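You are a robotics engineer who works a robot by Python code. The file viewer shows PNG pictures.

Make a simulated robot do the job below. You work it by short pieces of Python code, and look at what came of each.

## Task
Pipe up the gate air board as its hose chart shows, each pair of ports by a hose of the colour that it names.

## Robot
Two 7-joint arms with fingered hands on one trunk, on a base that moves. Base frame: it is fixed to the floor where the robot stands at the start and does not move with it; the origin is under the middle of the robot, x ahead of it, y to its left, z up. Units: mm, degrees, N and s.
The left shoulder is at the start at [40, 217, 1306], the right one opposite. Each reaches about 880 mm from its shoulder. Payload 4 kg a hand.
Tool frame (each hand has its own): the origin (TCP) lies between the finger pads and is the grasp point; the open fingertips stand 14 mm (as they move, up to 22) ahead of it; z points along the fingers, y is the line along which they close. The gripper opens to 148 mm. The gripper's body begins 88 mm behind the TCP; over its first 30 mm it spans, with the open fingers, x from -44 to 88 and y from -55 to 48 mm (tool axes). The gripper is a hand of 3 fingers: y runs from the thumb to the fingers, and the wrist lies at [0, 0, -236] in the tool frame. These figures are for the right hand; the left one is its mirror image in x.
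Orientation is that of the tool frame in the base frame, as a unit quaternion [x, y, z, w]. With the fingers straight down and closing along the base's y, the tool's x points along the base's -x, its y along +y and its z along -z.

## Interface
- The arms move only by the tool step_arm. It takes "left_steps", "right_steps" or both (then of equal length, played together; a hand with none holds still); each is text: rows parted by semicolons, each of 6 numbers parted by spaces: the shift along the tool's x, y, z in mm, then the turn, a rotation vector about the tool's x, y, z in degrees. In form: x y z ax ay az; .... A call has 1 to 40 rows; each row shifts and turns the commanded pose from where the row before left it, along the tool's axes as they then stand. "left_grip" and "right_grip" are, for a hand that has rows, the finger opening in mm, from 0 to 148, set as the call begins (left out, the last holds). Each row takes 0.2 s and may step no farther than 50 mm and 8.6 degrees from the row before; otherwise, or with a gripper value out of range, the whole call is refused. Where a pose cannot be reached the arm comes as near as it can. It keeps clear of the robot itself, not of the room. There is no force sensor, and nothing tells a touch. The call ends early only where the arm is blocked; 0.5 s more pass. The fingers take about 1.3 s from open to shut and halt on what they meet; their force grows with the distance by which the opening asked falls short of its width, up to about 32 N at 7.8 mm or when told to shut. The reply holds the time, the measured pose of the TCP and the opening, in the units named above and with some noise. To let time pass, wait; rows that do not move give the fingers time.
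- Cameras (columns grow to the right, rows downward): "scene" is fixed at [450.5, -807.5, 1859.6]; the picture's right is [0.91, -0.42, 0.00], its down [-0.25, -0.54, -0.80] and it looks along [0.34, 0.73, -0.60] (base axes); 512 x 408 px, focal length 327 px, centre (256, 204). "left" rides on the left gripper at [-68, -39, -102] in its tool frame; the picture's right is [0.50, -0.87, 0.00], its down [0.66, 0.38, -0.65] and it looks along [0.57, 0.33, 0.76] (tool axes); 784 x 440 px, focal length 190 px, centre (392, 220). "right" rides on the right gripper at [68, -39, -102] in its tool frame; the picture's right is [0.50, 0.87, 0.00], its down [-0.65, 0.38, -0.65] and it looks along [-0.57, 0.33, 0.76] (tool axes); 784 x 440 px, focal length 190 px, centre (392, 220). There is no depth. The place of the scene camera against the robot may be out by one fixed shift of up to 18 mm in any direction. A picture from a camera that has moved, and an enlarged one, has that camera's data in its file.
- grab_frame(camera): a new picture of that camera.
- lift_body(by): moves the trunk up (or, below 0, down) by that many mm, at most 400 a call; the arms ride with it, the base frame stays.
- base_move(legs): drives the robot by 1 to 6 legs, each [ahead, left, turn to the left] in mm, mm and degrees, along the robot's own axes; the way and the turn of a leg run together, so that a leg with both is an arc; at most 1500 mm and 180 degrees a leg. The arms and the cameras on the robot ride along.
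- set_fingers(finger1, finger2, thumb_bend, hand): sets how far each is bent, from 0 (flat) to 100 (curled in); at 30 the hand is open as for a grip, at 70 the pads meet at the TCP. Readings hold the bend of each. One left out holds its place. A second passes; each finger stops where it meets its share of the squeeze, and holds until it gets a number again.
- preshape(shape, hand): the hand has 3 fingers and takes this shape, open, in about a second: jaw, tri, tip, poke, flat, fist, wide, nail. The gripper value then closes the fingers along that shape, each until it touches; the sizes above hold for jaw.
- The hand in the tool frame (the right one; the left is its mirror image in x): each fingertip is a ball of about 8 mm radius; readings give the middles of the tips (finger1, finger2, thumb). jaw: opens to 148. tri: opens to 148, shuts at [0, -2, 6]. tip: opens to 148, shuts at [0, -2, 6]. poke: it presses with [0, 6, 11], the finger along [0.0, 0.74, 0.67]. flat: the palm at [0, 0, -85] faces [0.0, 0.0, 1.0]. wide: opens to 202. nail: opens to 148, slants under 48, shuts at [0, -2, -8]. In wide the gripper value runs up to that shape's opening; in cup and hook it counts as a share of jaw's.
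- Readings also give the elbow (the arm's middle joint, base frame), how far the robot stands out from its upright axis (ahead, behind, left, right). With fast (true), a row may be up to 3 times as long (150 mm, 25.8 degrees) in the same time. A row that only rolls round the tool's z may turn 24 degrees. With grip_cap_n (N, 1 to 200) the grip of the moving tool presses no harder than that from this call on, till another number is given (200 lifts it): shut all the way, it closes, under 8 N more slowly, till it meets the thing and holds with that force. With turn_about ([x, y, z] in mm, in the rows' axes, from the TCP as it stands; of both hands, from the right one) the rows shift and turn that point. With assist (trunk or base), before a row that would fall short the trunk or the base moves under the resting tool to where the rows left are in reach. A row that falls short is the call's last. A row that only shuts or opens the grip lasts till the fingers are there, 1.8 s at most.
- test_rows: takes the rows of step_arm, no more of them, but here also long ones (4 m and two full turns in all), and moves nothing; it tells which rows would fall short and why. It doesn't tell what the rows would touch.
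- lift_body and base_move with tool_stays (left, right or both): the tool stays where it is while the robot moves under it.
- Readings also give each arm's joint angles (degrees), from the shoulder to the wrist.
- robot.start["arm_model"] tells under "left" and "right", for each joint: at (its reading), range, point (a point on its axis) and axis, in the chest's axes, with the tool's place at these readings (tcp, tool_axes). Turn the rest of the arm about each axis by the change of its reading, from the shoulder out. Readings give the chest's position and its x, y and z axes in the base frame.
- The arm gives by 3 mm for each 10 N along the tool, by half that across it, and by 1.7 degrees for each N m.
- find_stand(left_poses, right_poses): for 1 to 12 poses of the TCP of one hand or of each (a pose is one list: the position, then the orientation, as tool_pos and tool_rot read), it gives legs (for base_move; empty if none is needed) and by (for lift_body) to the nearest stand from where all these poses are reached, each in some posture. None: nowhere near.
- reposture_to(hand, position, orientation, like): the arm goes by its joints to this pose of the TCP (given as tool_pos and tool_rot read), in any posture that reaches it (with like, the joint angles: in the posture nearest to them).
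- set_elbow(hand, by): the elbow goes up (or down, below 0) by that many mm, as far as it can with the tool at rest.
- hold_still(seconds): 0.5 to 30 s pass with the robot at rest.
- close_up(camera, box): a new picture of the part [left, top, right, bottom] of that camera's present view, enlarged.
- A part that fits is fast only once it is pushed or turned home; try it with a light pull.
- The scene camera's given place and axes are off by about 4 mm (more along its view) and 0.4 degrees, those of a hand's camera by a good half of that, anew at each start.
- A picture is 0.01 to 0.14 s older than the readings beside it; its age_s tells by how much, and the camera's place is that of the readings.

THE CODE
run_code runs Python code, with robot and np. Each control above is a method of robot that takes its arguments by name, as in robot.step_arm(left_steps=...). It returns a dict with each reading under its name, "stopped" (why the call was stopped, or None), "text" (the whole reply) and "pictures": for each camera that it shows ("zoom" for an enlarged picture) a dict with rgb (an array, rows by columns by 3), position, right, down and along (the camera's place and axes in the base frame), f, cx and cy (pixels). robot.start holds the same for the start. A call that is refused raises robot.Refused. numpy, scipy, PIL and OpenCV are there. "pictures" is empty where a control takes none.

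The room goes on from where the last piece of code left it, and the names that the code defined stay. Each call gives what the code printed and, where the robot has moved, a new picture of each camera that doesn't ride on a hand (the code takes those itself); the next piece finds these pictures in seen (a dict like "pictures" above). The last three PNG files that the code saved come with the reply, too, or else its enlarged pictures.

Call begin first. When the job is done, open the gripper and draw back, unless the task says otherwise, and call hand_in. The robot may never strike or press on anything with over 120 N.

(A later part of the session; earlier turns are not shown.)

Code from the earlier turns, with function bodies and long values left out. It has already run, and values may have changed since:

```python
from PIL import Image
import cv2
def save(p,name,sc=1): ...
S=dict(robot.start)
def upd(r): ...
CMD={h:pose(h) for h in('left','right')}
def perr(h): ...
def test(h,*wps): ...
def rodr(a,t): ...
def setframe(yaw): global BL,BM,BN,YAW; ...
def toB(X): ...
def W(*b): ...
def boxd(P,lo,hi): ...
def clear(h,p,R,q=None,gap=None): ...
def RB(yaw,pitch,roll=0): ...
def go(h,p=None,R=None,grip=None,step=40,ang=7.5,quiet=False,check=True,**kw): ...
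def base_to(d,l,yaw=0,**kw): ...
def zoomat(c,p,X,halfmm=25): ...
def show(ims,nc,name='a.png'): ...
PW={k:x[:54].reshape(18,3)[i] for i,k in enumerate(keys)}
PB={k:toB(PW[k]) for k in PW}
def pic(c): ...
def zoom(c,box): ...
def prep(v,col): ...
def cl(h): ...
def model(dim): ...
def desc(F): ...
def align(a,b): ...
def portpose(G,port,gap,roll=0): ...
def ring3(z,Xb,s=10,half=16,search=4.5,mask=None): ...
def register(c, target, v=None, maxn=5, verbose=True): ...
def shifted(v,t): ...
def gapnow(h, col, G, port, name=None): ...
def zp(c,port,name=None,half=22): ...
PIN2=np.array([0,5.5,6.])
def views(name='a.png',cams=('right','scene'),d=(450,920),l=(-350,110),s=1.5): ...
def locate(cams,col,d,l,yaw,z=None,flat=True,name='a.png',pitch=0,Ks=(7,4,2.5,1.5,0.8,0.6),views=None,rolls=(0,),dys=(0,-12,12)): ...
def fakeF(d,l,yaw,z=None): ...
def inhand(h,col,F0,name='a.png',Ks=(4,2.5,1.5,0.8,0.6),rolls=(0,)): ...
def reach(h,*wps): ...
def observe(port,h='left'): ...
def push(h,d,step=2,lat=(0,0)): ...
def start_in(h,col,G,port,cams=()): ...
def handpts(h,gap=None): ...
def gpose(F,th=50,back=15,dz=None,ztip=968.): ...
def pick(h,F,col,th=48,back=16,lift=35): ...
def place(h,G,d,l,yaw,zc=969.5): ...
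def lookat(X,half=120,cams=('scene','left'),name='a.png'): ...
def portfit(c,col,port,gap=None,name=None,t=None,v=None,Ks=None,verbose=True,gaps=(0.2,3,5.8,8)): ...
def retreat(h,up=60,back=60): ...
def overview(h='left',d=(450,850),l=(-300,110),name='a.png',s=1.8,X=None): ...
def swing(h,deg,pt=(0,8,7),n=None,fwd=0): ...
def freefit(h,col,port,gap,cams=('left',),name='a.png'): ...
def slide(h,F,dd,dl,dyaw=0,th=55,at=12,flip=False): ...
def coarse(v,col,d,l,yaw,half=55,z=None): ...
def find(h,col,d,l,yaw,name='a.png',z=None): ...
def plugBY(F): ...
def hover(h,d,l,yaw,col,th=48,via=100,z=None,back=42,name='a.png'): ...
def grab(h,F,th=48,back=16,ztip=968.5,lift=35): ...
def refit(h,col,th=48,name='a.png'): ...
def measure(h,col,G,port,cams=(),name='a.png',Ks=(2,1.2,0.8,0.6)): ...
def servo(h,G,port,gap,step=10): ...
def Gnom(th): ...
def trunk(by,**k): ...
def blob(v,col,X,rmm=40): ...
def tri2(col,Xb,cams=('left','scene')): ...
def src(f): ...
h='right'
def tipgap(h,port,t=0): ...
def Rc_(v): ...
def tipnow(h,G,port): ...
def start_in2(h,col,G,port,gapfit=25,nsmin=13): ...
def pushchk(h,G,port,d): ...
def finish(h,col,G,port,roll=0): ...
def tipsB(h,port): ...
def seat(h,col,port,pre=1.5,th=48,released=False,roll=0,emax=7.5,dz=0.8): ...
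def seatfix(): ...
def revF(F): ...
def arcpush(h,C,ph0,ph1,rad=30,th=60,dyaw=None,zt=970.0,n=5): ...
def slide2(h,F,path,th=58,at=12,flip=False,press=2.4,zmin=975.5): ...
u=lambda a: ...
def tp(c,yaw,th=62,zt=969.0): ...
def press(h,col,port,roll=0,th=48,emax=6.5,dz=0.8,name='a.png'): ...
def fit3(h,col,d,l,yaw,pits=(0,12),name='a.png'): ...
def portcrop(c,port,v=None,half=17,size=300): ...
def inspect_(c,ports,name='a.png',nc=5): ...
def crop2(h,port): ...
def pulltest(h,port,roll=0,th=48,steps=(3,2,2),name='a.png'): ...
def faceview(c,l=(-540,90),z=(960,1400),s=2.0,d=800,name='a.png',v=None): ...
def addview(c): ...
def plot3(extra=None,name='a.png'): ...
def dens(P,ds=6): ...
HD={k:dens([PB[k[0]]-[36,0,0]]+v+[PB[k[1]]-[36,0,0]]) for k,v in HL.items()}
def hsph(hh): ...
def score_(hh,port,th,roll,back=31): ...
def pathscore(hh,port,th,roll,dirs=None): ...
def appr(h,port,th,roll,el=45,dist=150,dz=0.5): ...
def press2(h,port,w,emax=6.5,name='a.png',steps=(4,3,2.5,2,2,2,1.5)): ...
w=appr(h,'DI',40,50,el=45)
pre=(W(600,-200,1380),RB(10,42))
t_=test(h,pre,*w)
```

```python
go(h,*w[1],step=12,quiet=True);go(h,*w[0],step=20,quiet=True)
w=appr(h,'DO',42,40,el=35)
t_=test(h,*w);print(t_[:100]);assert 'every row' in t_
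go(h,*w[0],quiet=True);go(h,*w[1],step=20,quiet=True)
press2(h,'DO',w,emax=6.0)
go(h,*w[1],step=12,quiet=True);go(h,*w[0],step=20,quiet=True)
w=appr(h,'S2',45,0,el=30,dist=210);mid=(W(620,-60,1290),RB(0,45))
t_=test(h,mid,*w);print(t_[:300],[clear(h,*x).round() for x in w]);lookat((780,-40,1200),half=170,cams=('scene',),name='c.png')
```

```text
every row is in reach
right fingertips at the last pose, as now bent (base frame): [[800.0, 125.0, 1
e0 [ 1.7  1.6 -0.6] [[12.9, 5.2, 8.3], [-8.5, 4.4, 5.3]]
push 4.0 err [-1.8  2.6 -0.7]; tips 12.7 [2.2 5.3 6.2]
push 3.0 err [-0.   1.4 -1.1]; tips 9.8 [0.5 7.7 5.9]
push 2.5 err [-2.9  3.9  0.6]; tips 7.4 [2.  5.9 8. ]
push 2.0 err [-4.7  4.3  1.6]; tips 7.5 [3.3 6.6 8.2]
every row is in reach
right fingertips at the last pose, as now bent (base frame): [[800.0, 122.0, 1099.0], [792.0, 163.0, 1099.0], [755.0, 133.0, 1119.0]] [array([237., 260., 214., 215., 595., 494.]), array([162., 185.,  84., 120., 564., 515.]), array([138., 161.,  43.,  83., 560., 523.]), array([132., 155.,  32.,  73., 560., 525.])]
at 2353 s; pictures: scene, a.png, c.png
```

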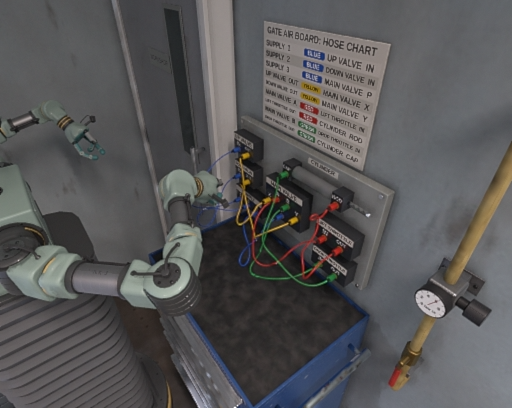

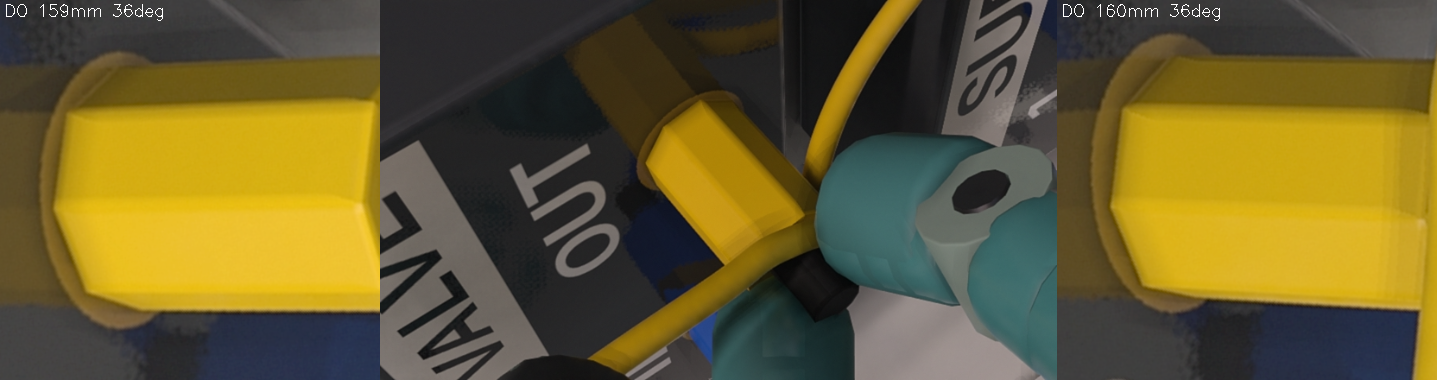

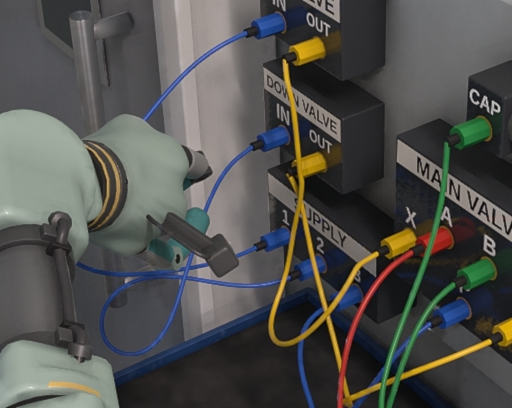

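```python
go(h,W(620,-130,1300),RB(5,45),quiet=True);robot.hold_still(seconds=0.5)
v=pic(h);save(zoomat(h,v,W(790,-70,1200),110),'a.png',1.5)
save(zoom('scene',[190,130,330,270]),'b.png',2)
ims=[portcrop(h,p_,v,half=13,size=300) for p_ in ['DO','UO','X','S3','S2']];show([i for i in ims if i is not None],5,'c.png')
```

```text
at 2355 s; pictures: scene, a.png, b.png, c.png
```

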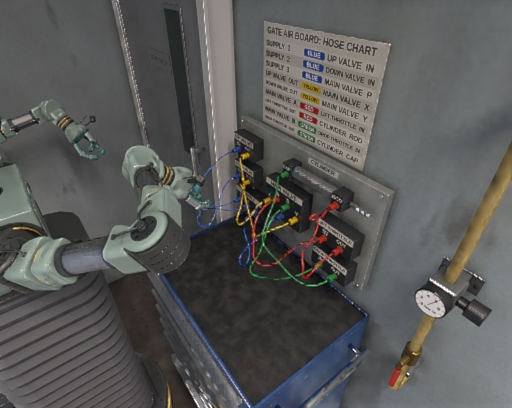

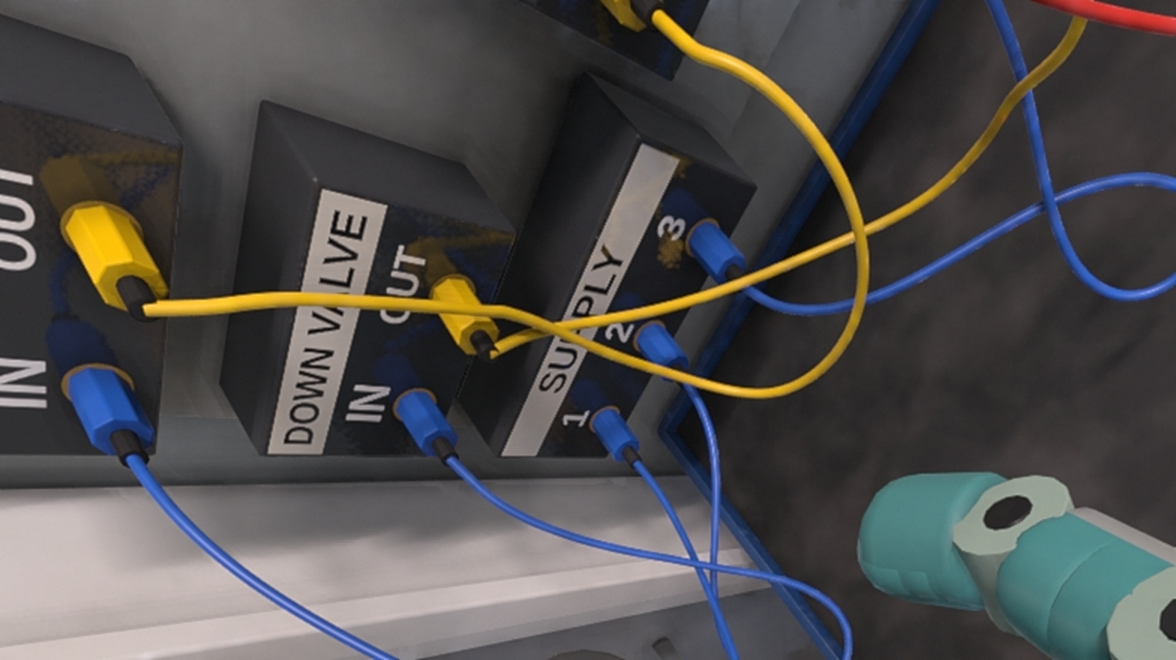

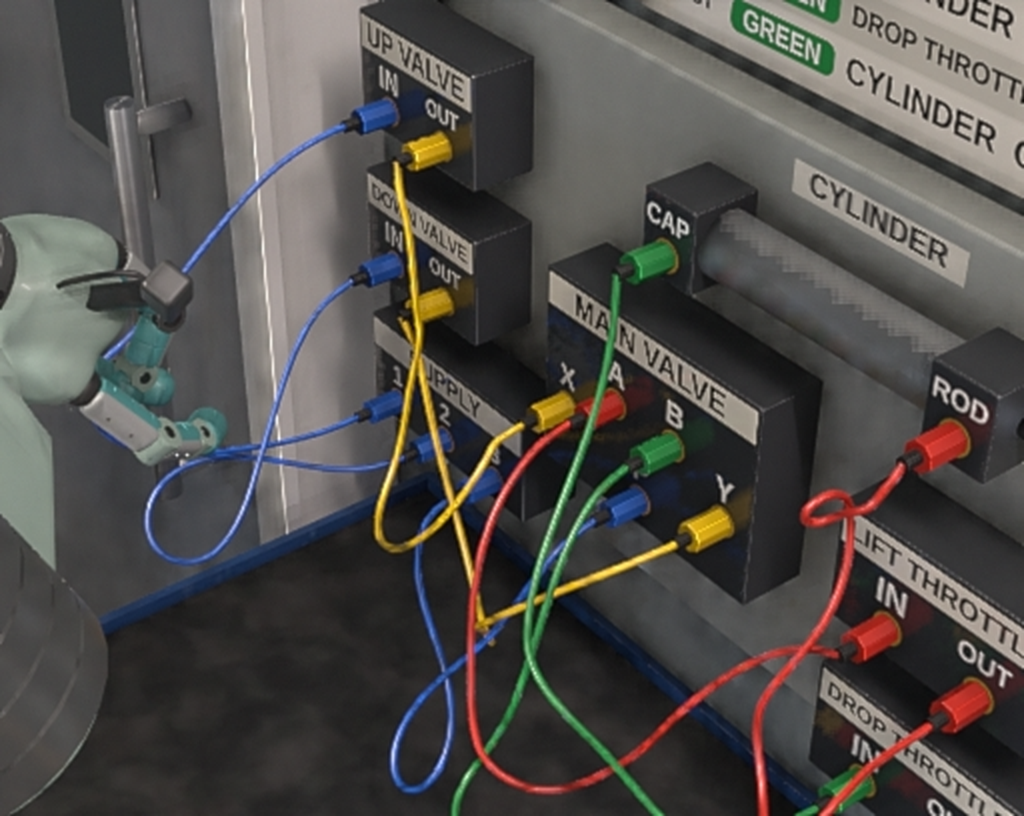

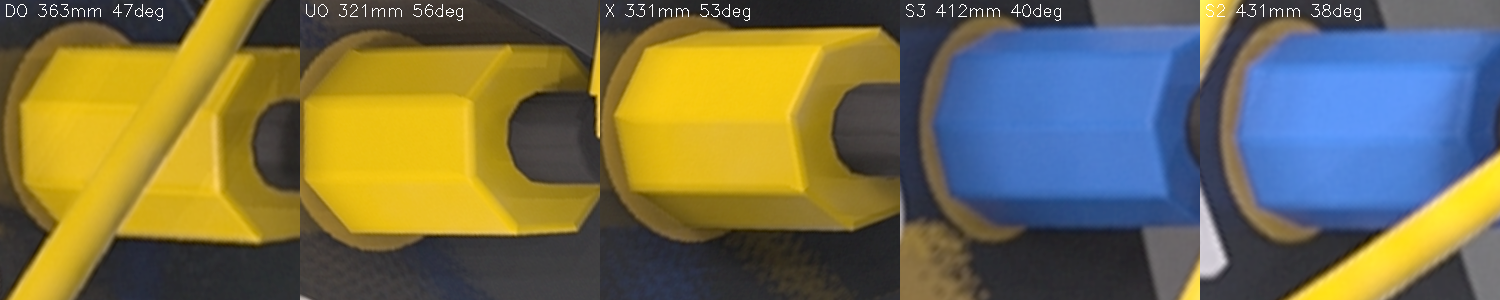

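```python
go(h,W(590,-220,1200),RB(5,45),quiet=True);robot.hold_still(seconds=0.5)
v=pic(h);z=zoomat(h,v,W(770,-190,1090),110);save(z,'a.png',1.5)
v=pic('left');z=zoomat('left',v,W(770,-190,1090),110)
if z is not None: save(z,'c.png',1.5)
save(zoom('scene',[225,205,310,273]),'b.png',2)
```

```text
at 2357 s; pictures: scene, a.png, c.png, b.png
```

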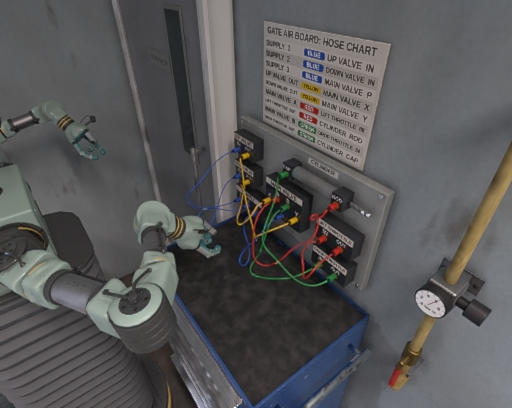

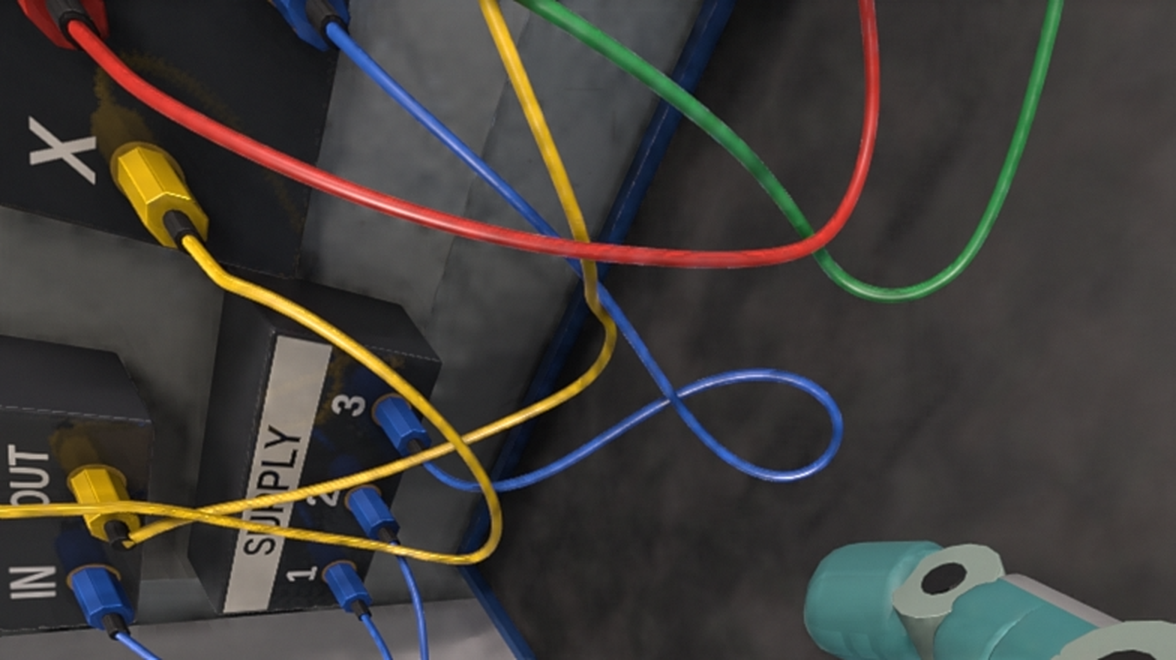

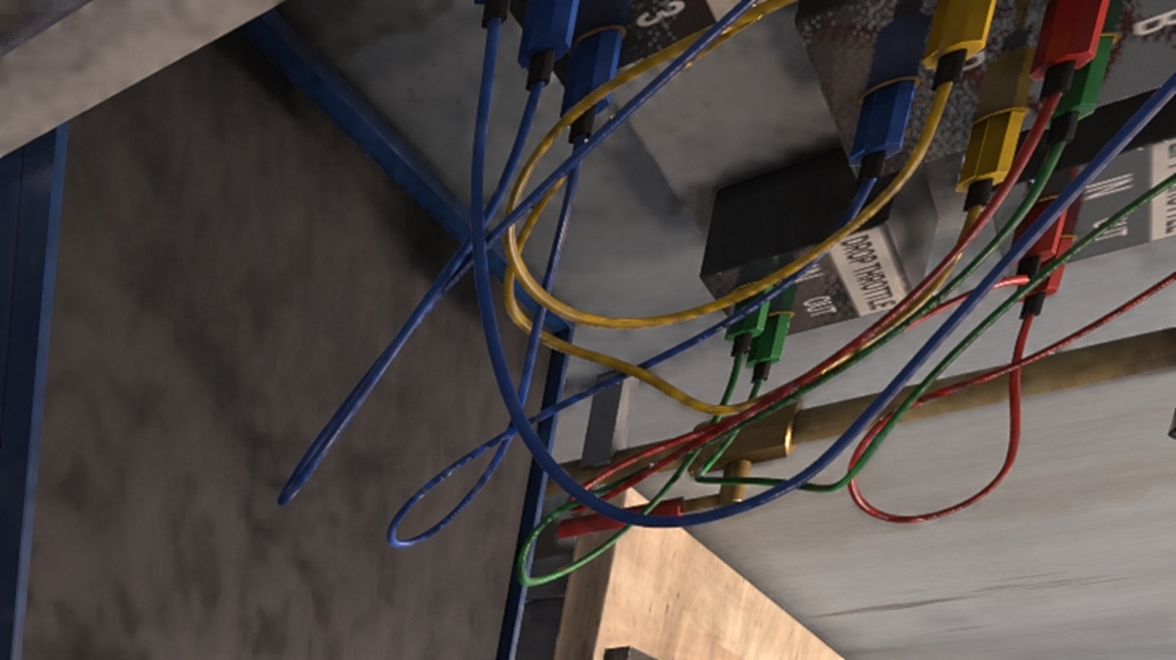

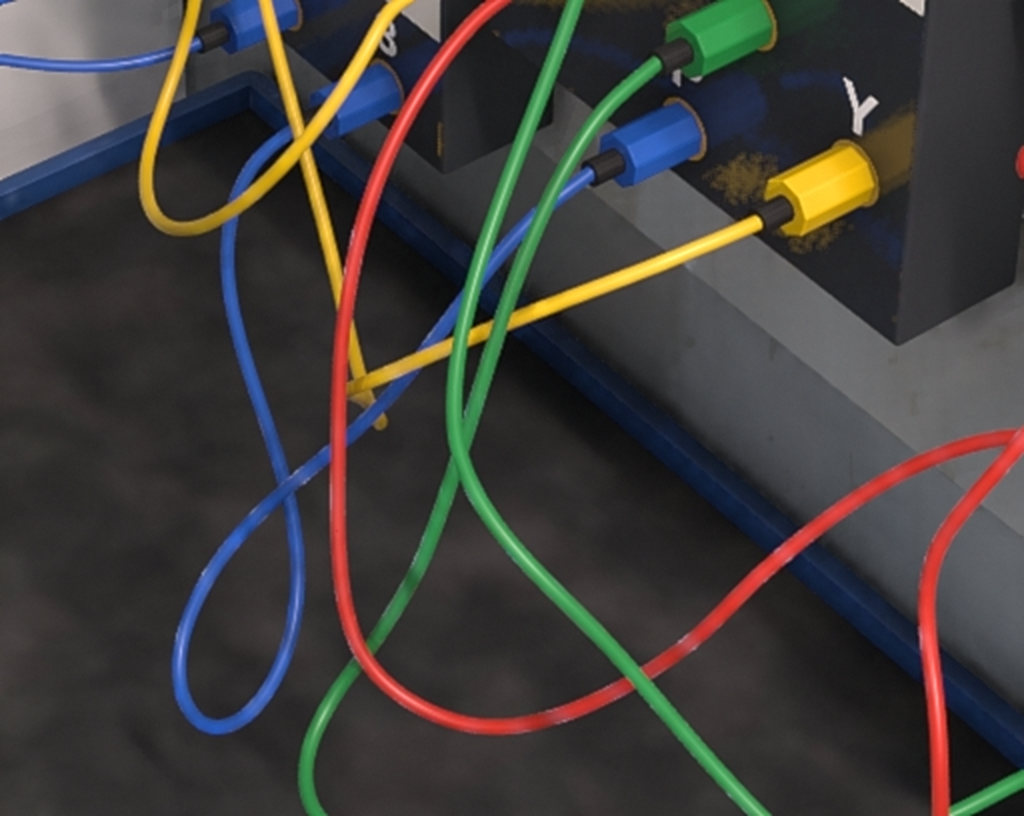

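```python
go(h,W(600,-200,1400),RB(5,50),quiet=True)
go(h,W(765,-130,1430),RB(0,62),quiet=True);robot.hold_still(seconds=0.7)
inspect_(h,['X','Y','UO','DO','P','S3','S2','A'],name='a.png',nc=4)
go(h,W(560,-300,1400),RB(15,45),quiet=True)
save(zoom('scene',[245,10,410,175]),'b.png',2.2)
```

```text
at 2364 s; pictures: scene, a.png, b.png
```

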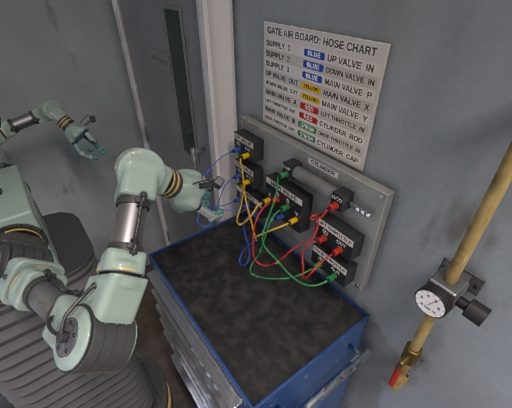

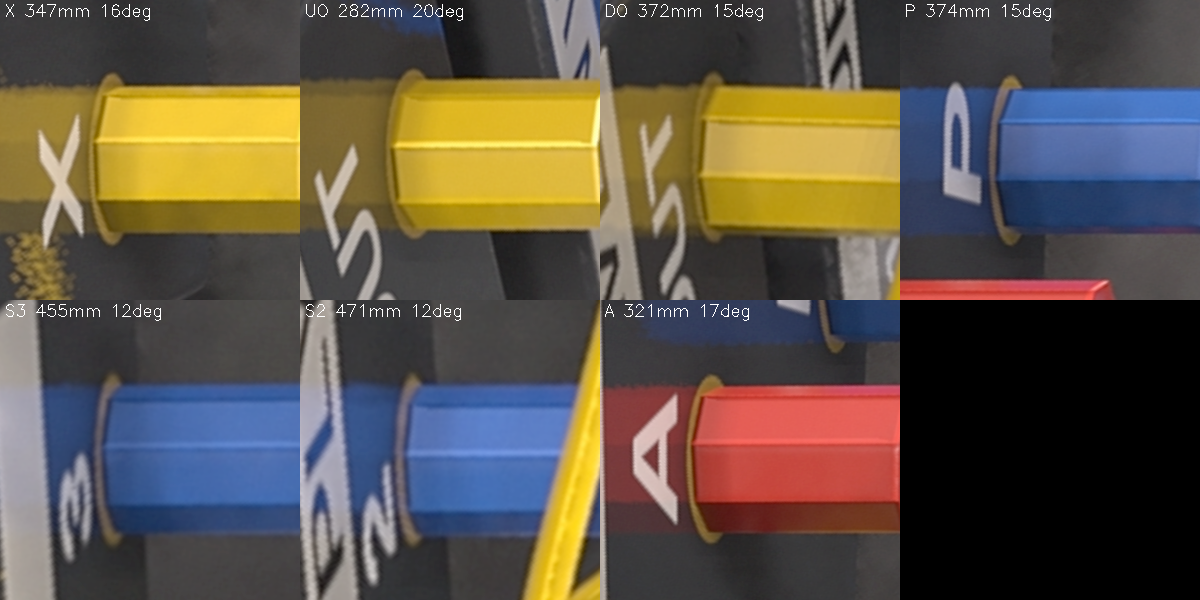

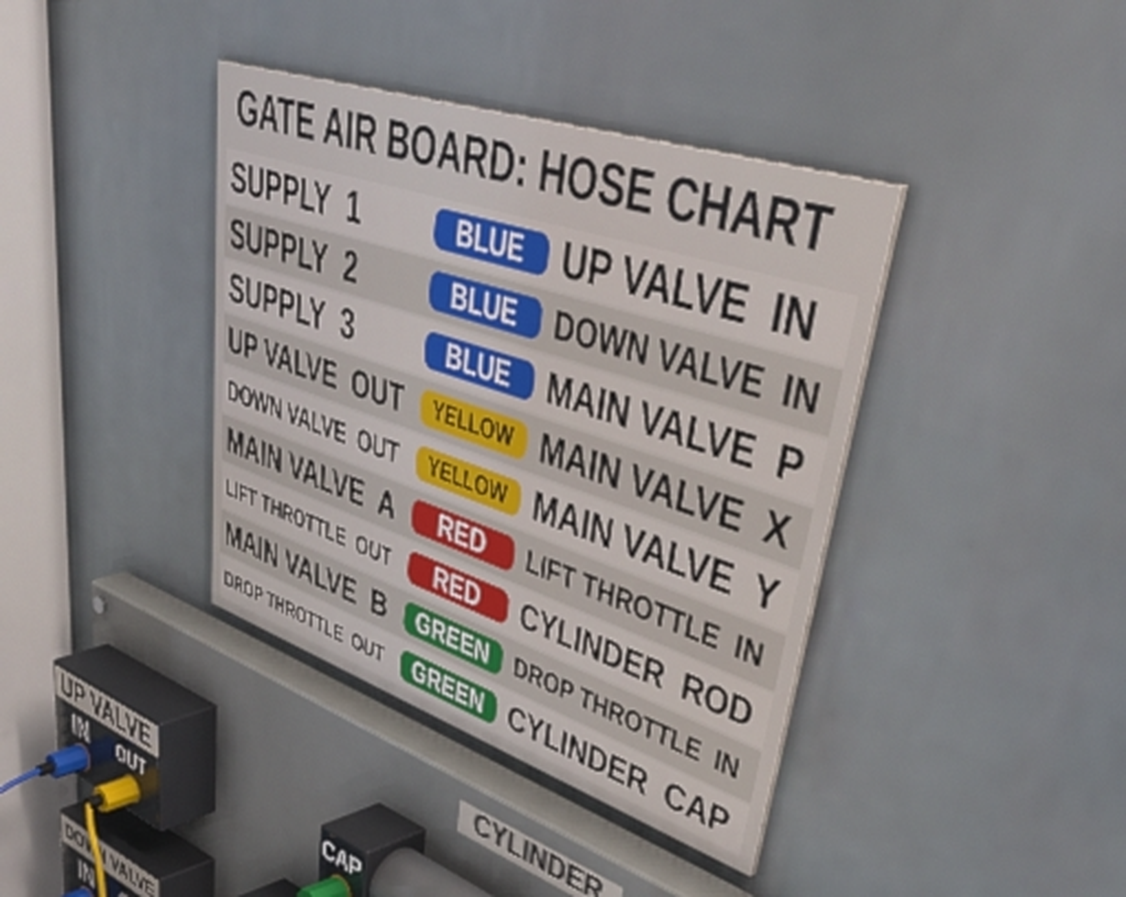

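```python
go(h,W(740,-300,1440),RB(0,60),quiet=True);robot.hold_still(seconds=0.7)
inspect_(h,['Y','B','CAP'],name='a.png',nc=3)
go(h,W(520,-330,1380),RB(30,45),quiet=True)
base_to(-80,0)
for hh in ('left','right'):
    r=upd(robot.preshape(shape='jaw',hand=hh));print(hh,r['stopped'],S[hh+'_finger_gap'],cl(hh))
upd(robot.hold_still(seconds=3))
save(zoom('scene',[180,120,390,300]),'b.png',2)
```

```text
base [-75.64   1.  ] 0.352575188106405 None
left None 109.4 [ 465.  463.  630.  484. 1196.  677.]
right None 110.5 [400. 411. 460. 500. 488. 677.]
at 2377 s; pictures: scene, a.png, b.png
```

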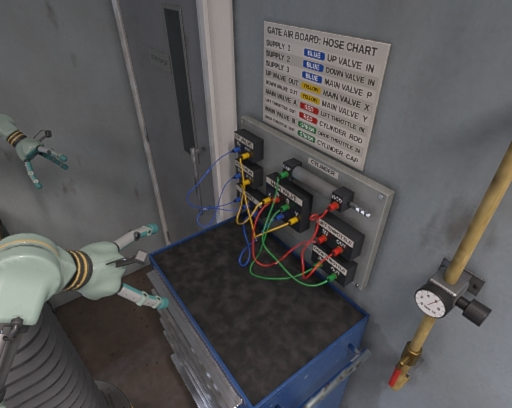

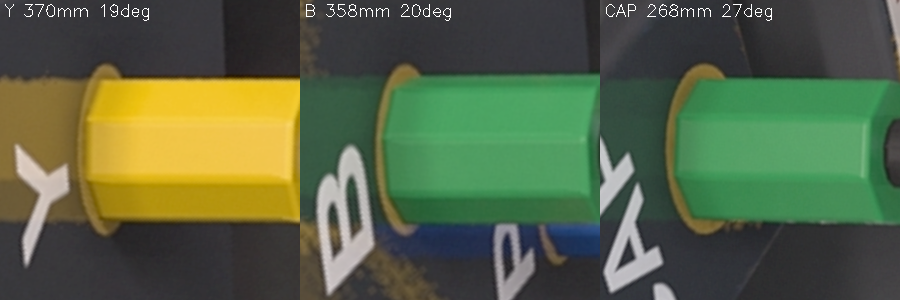

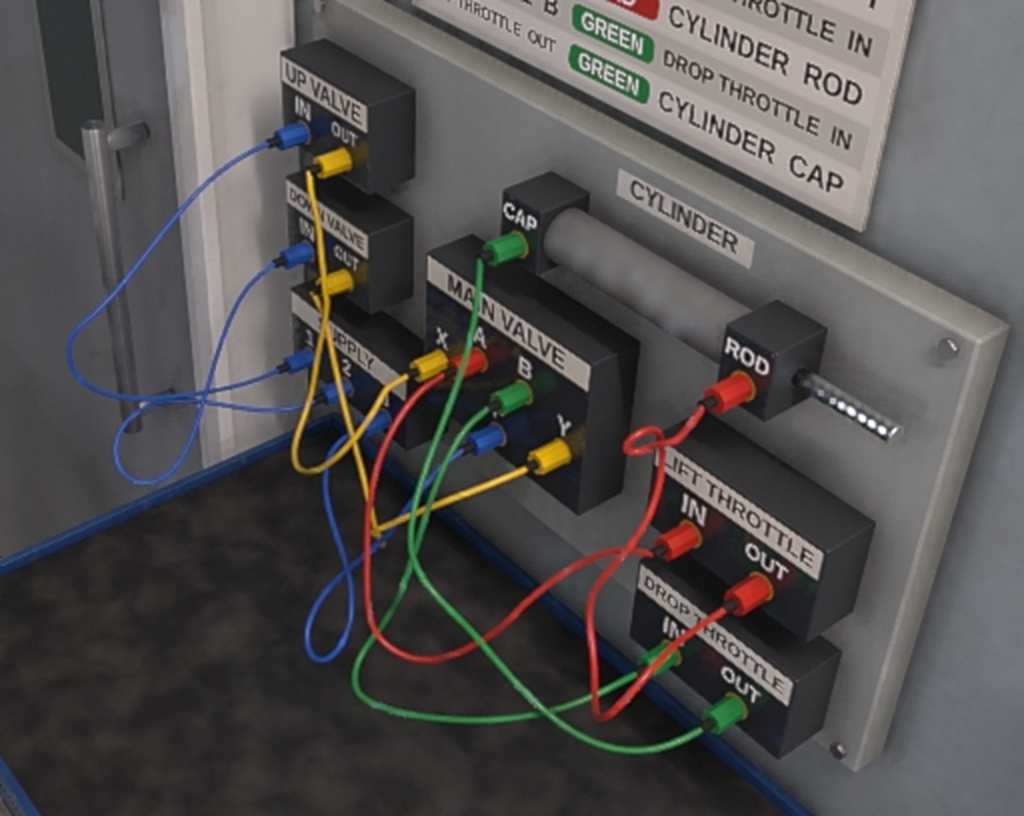

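Request:
hand_in()

```text
Handed in.
```

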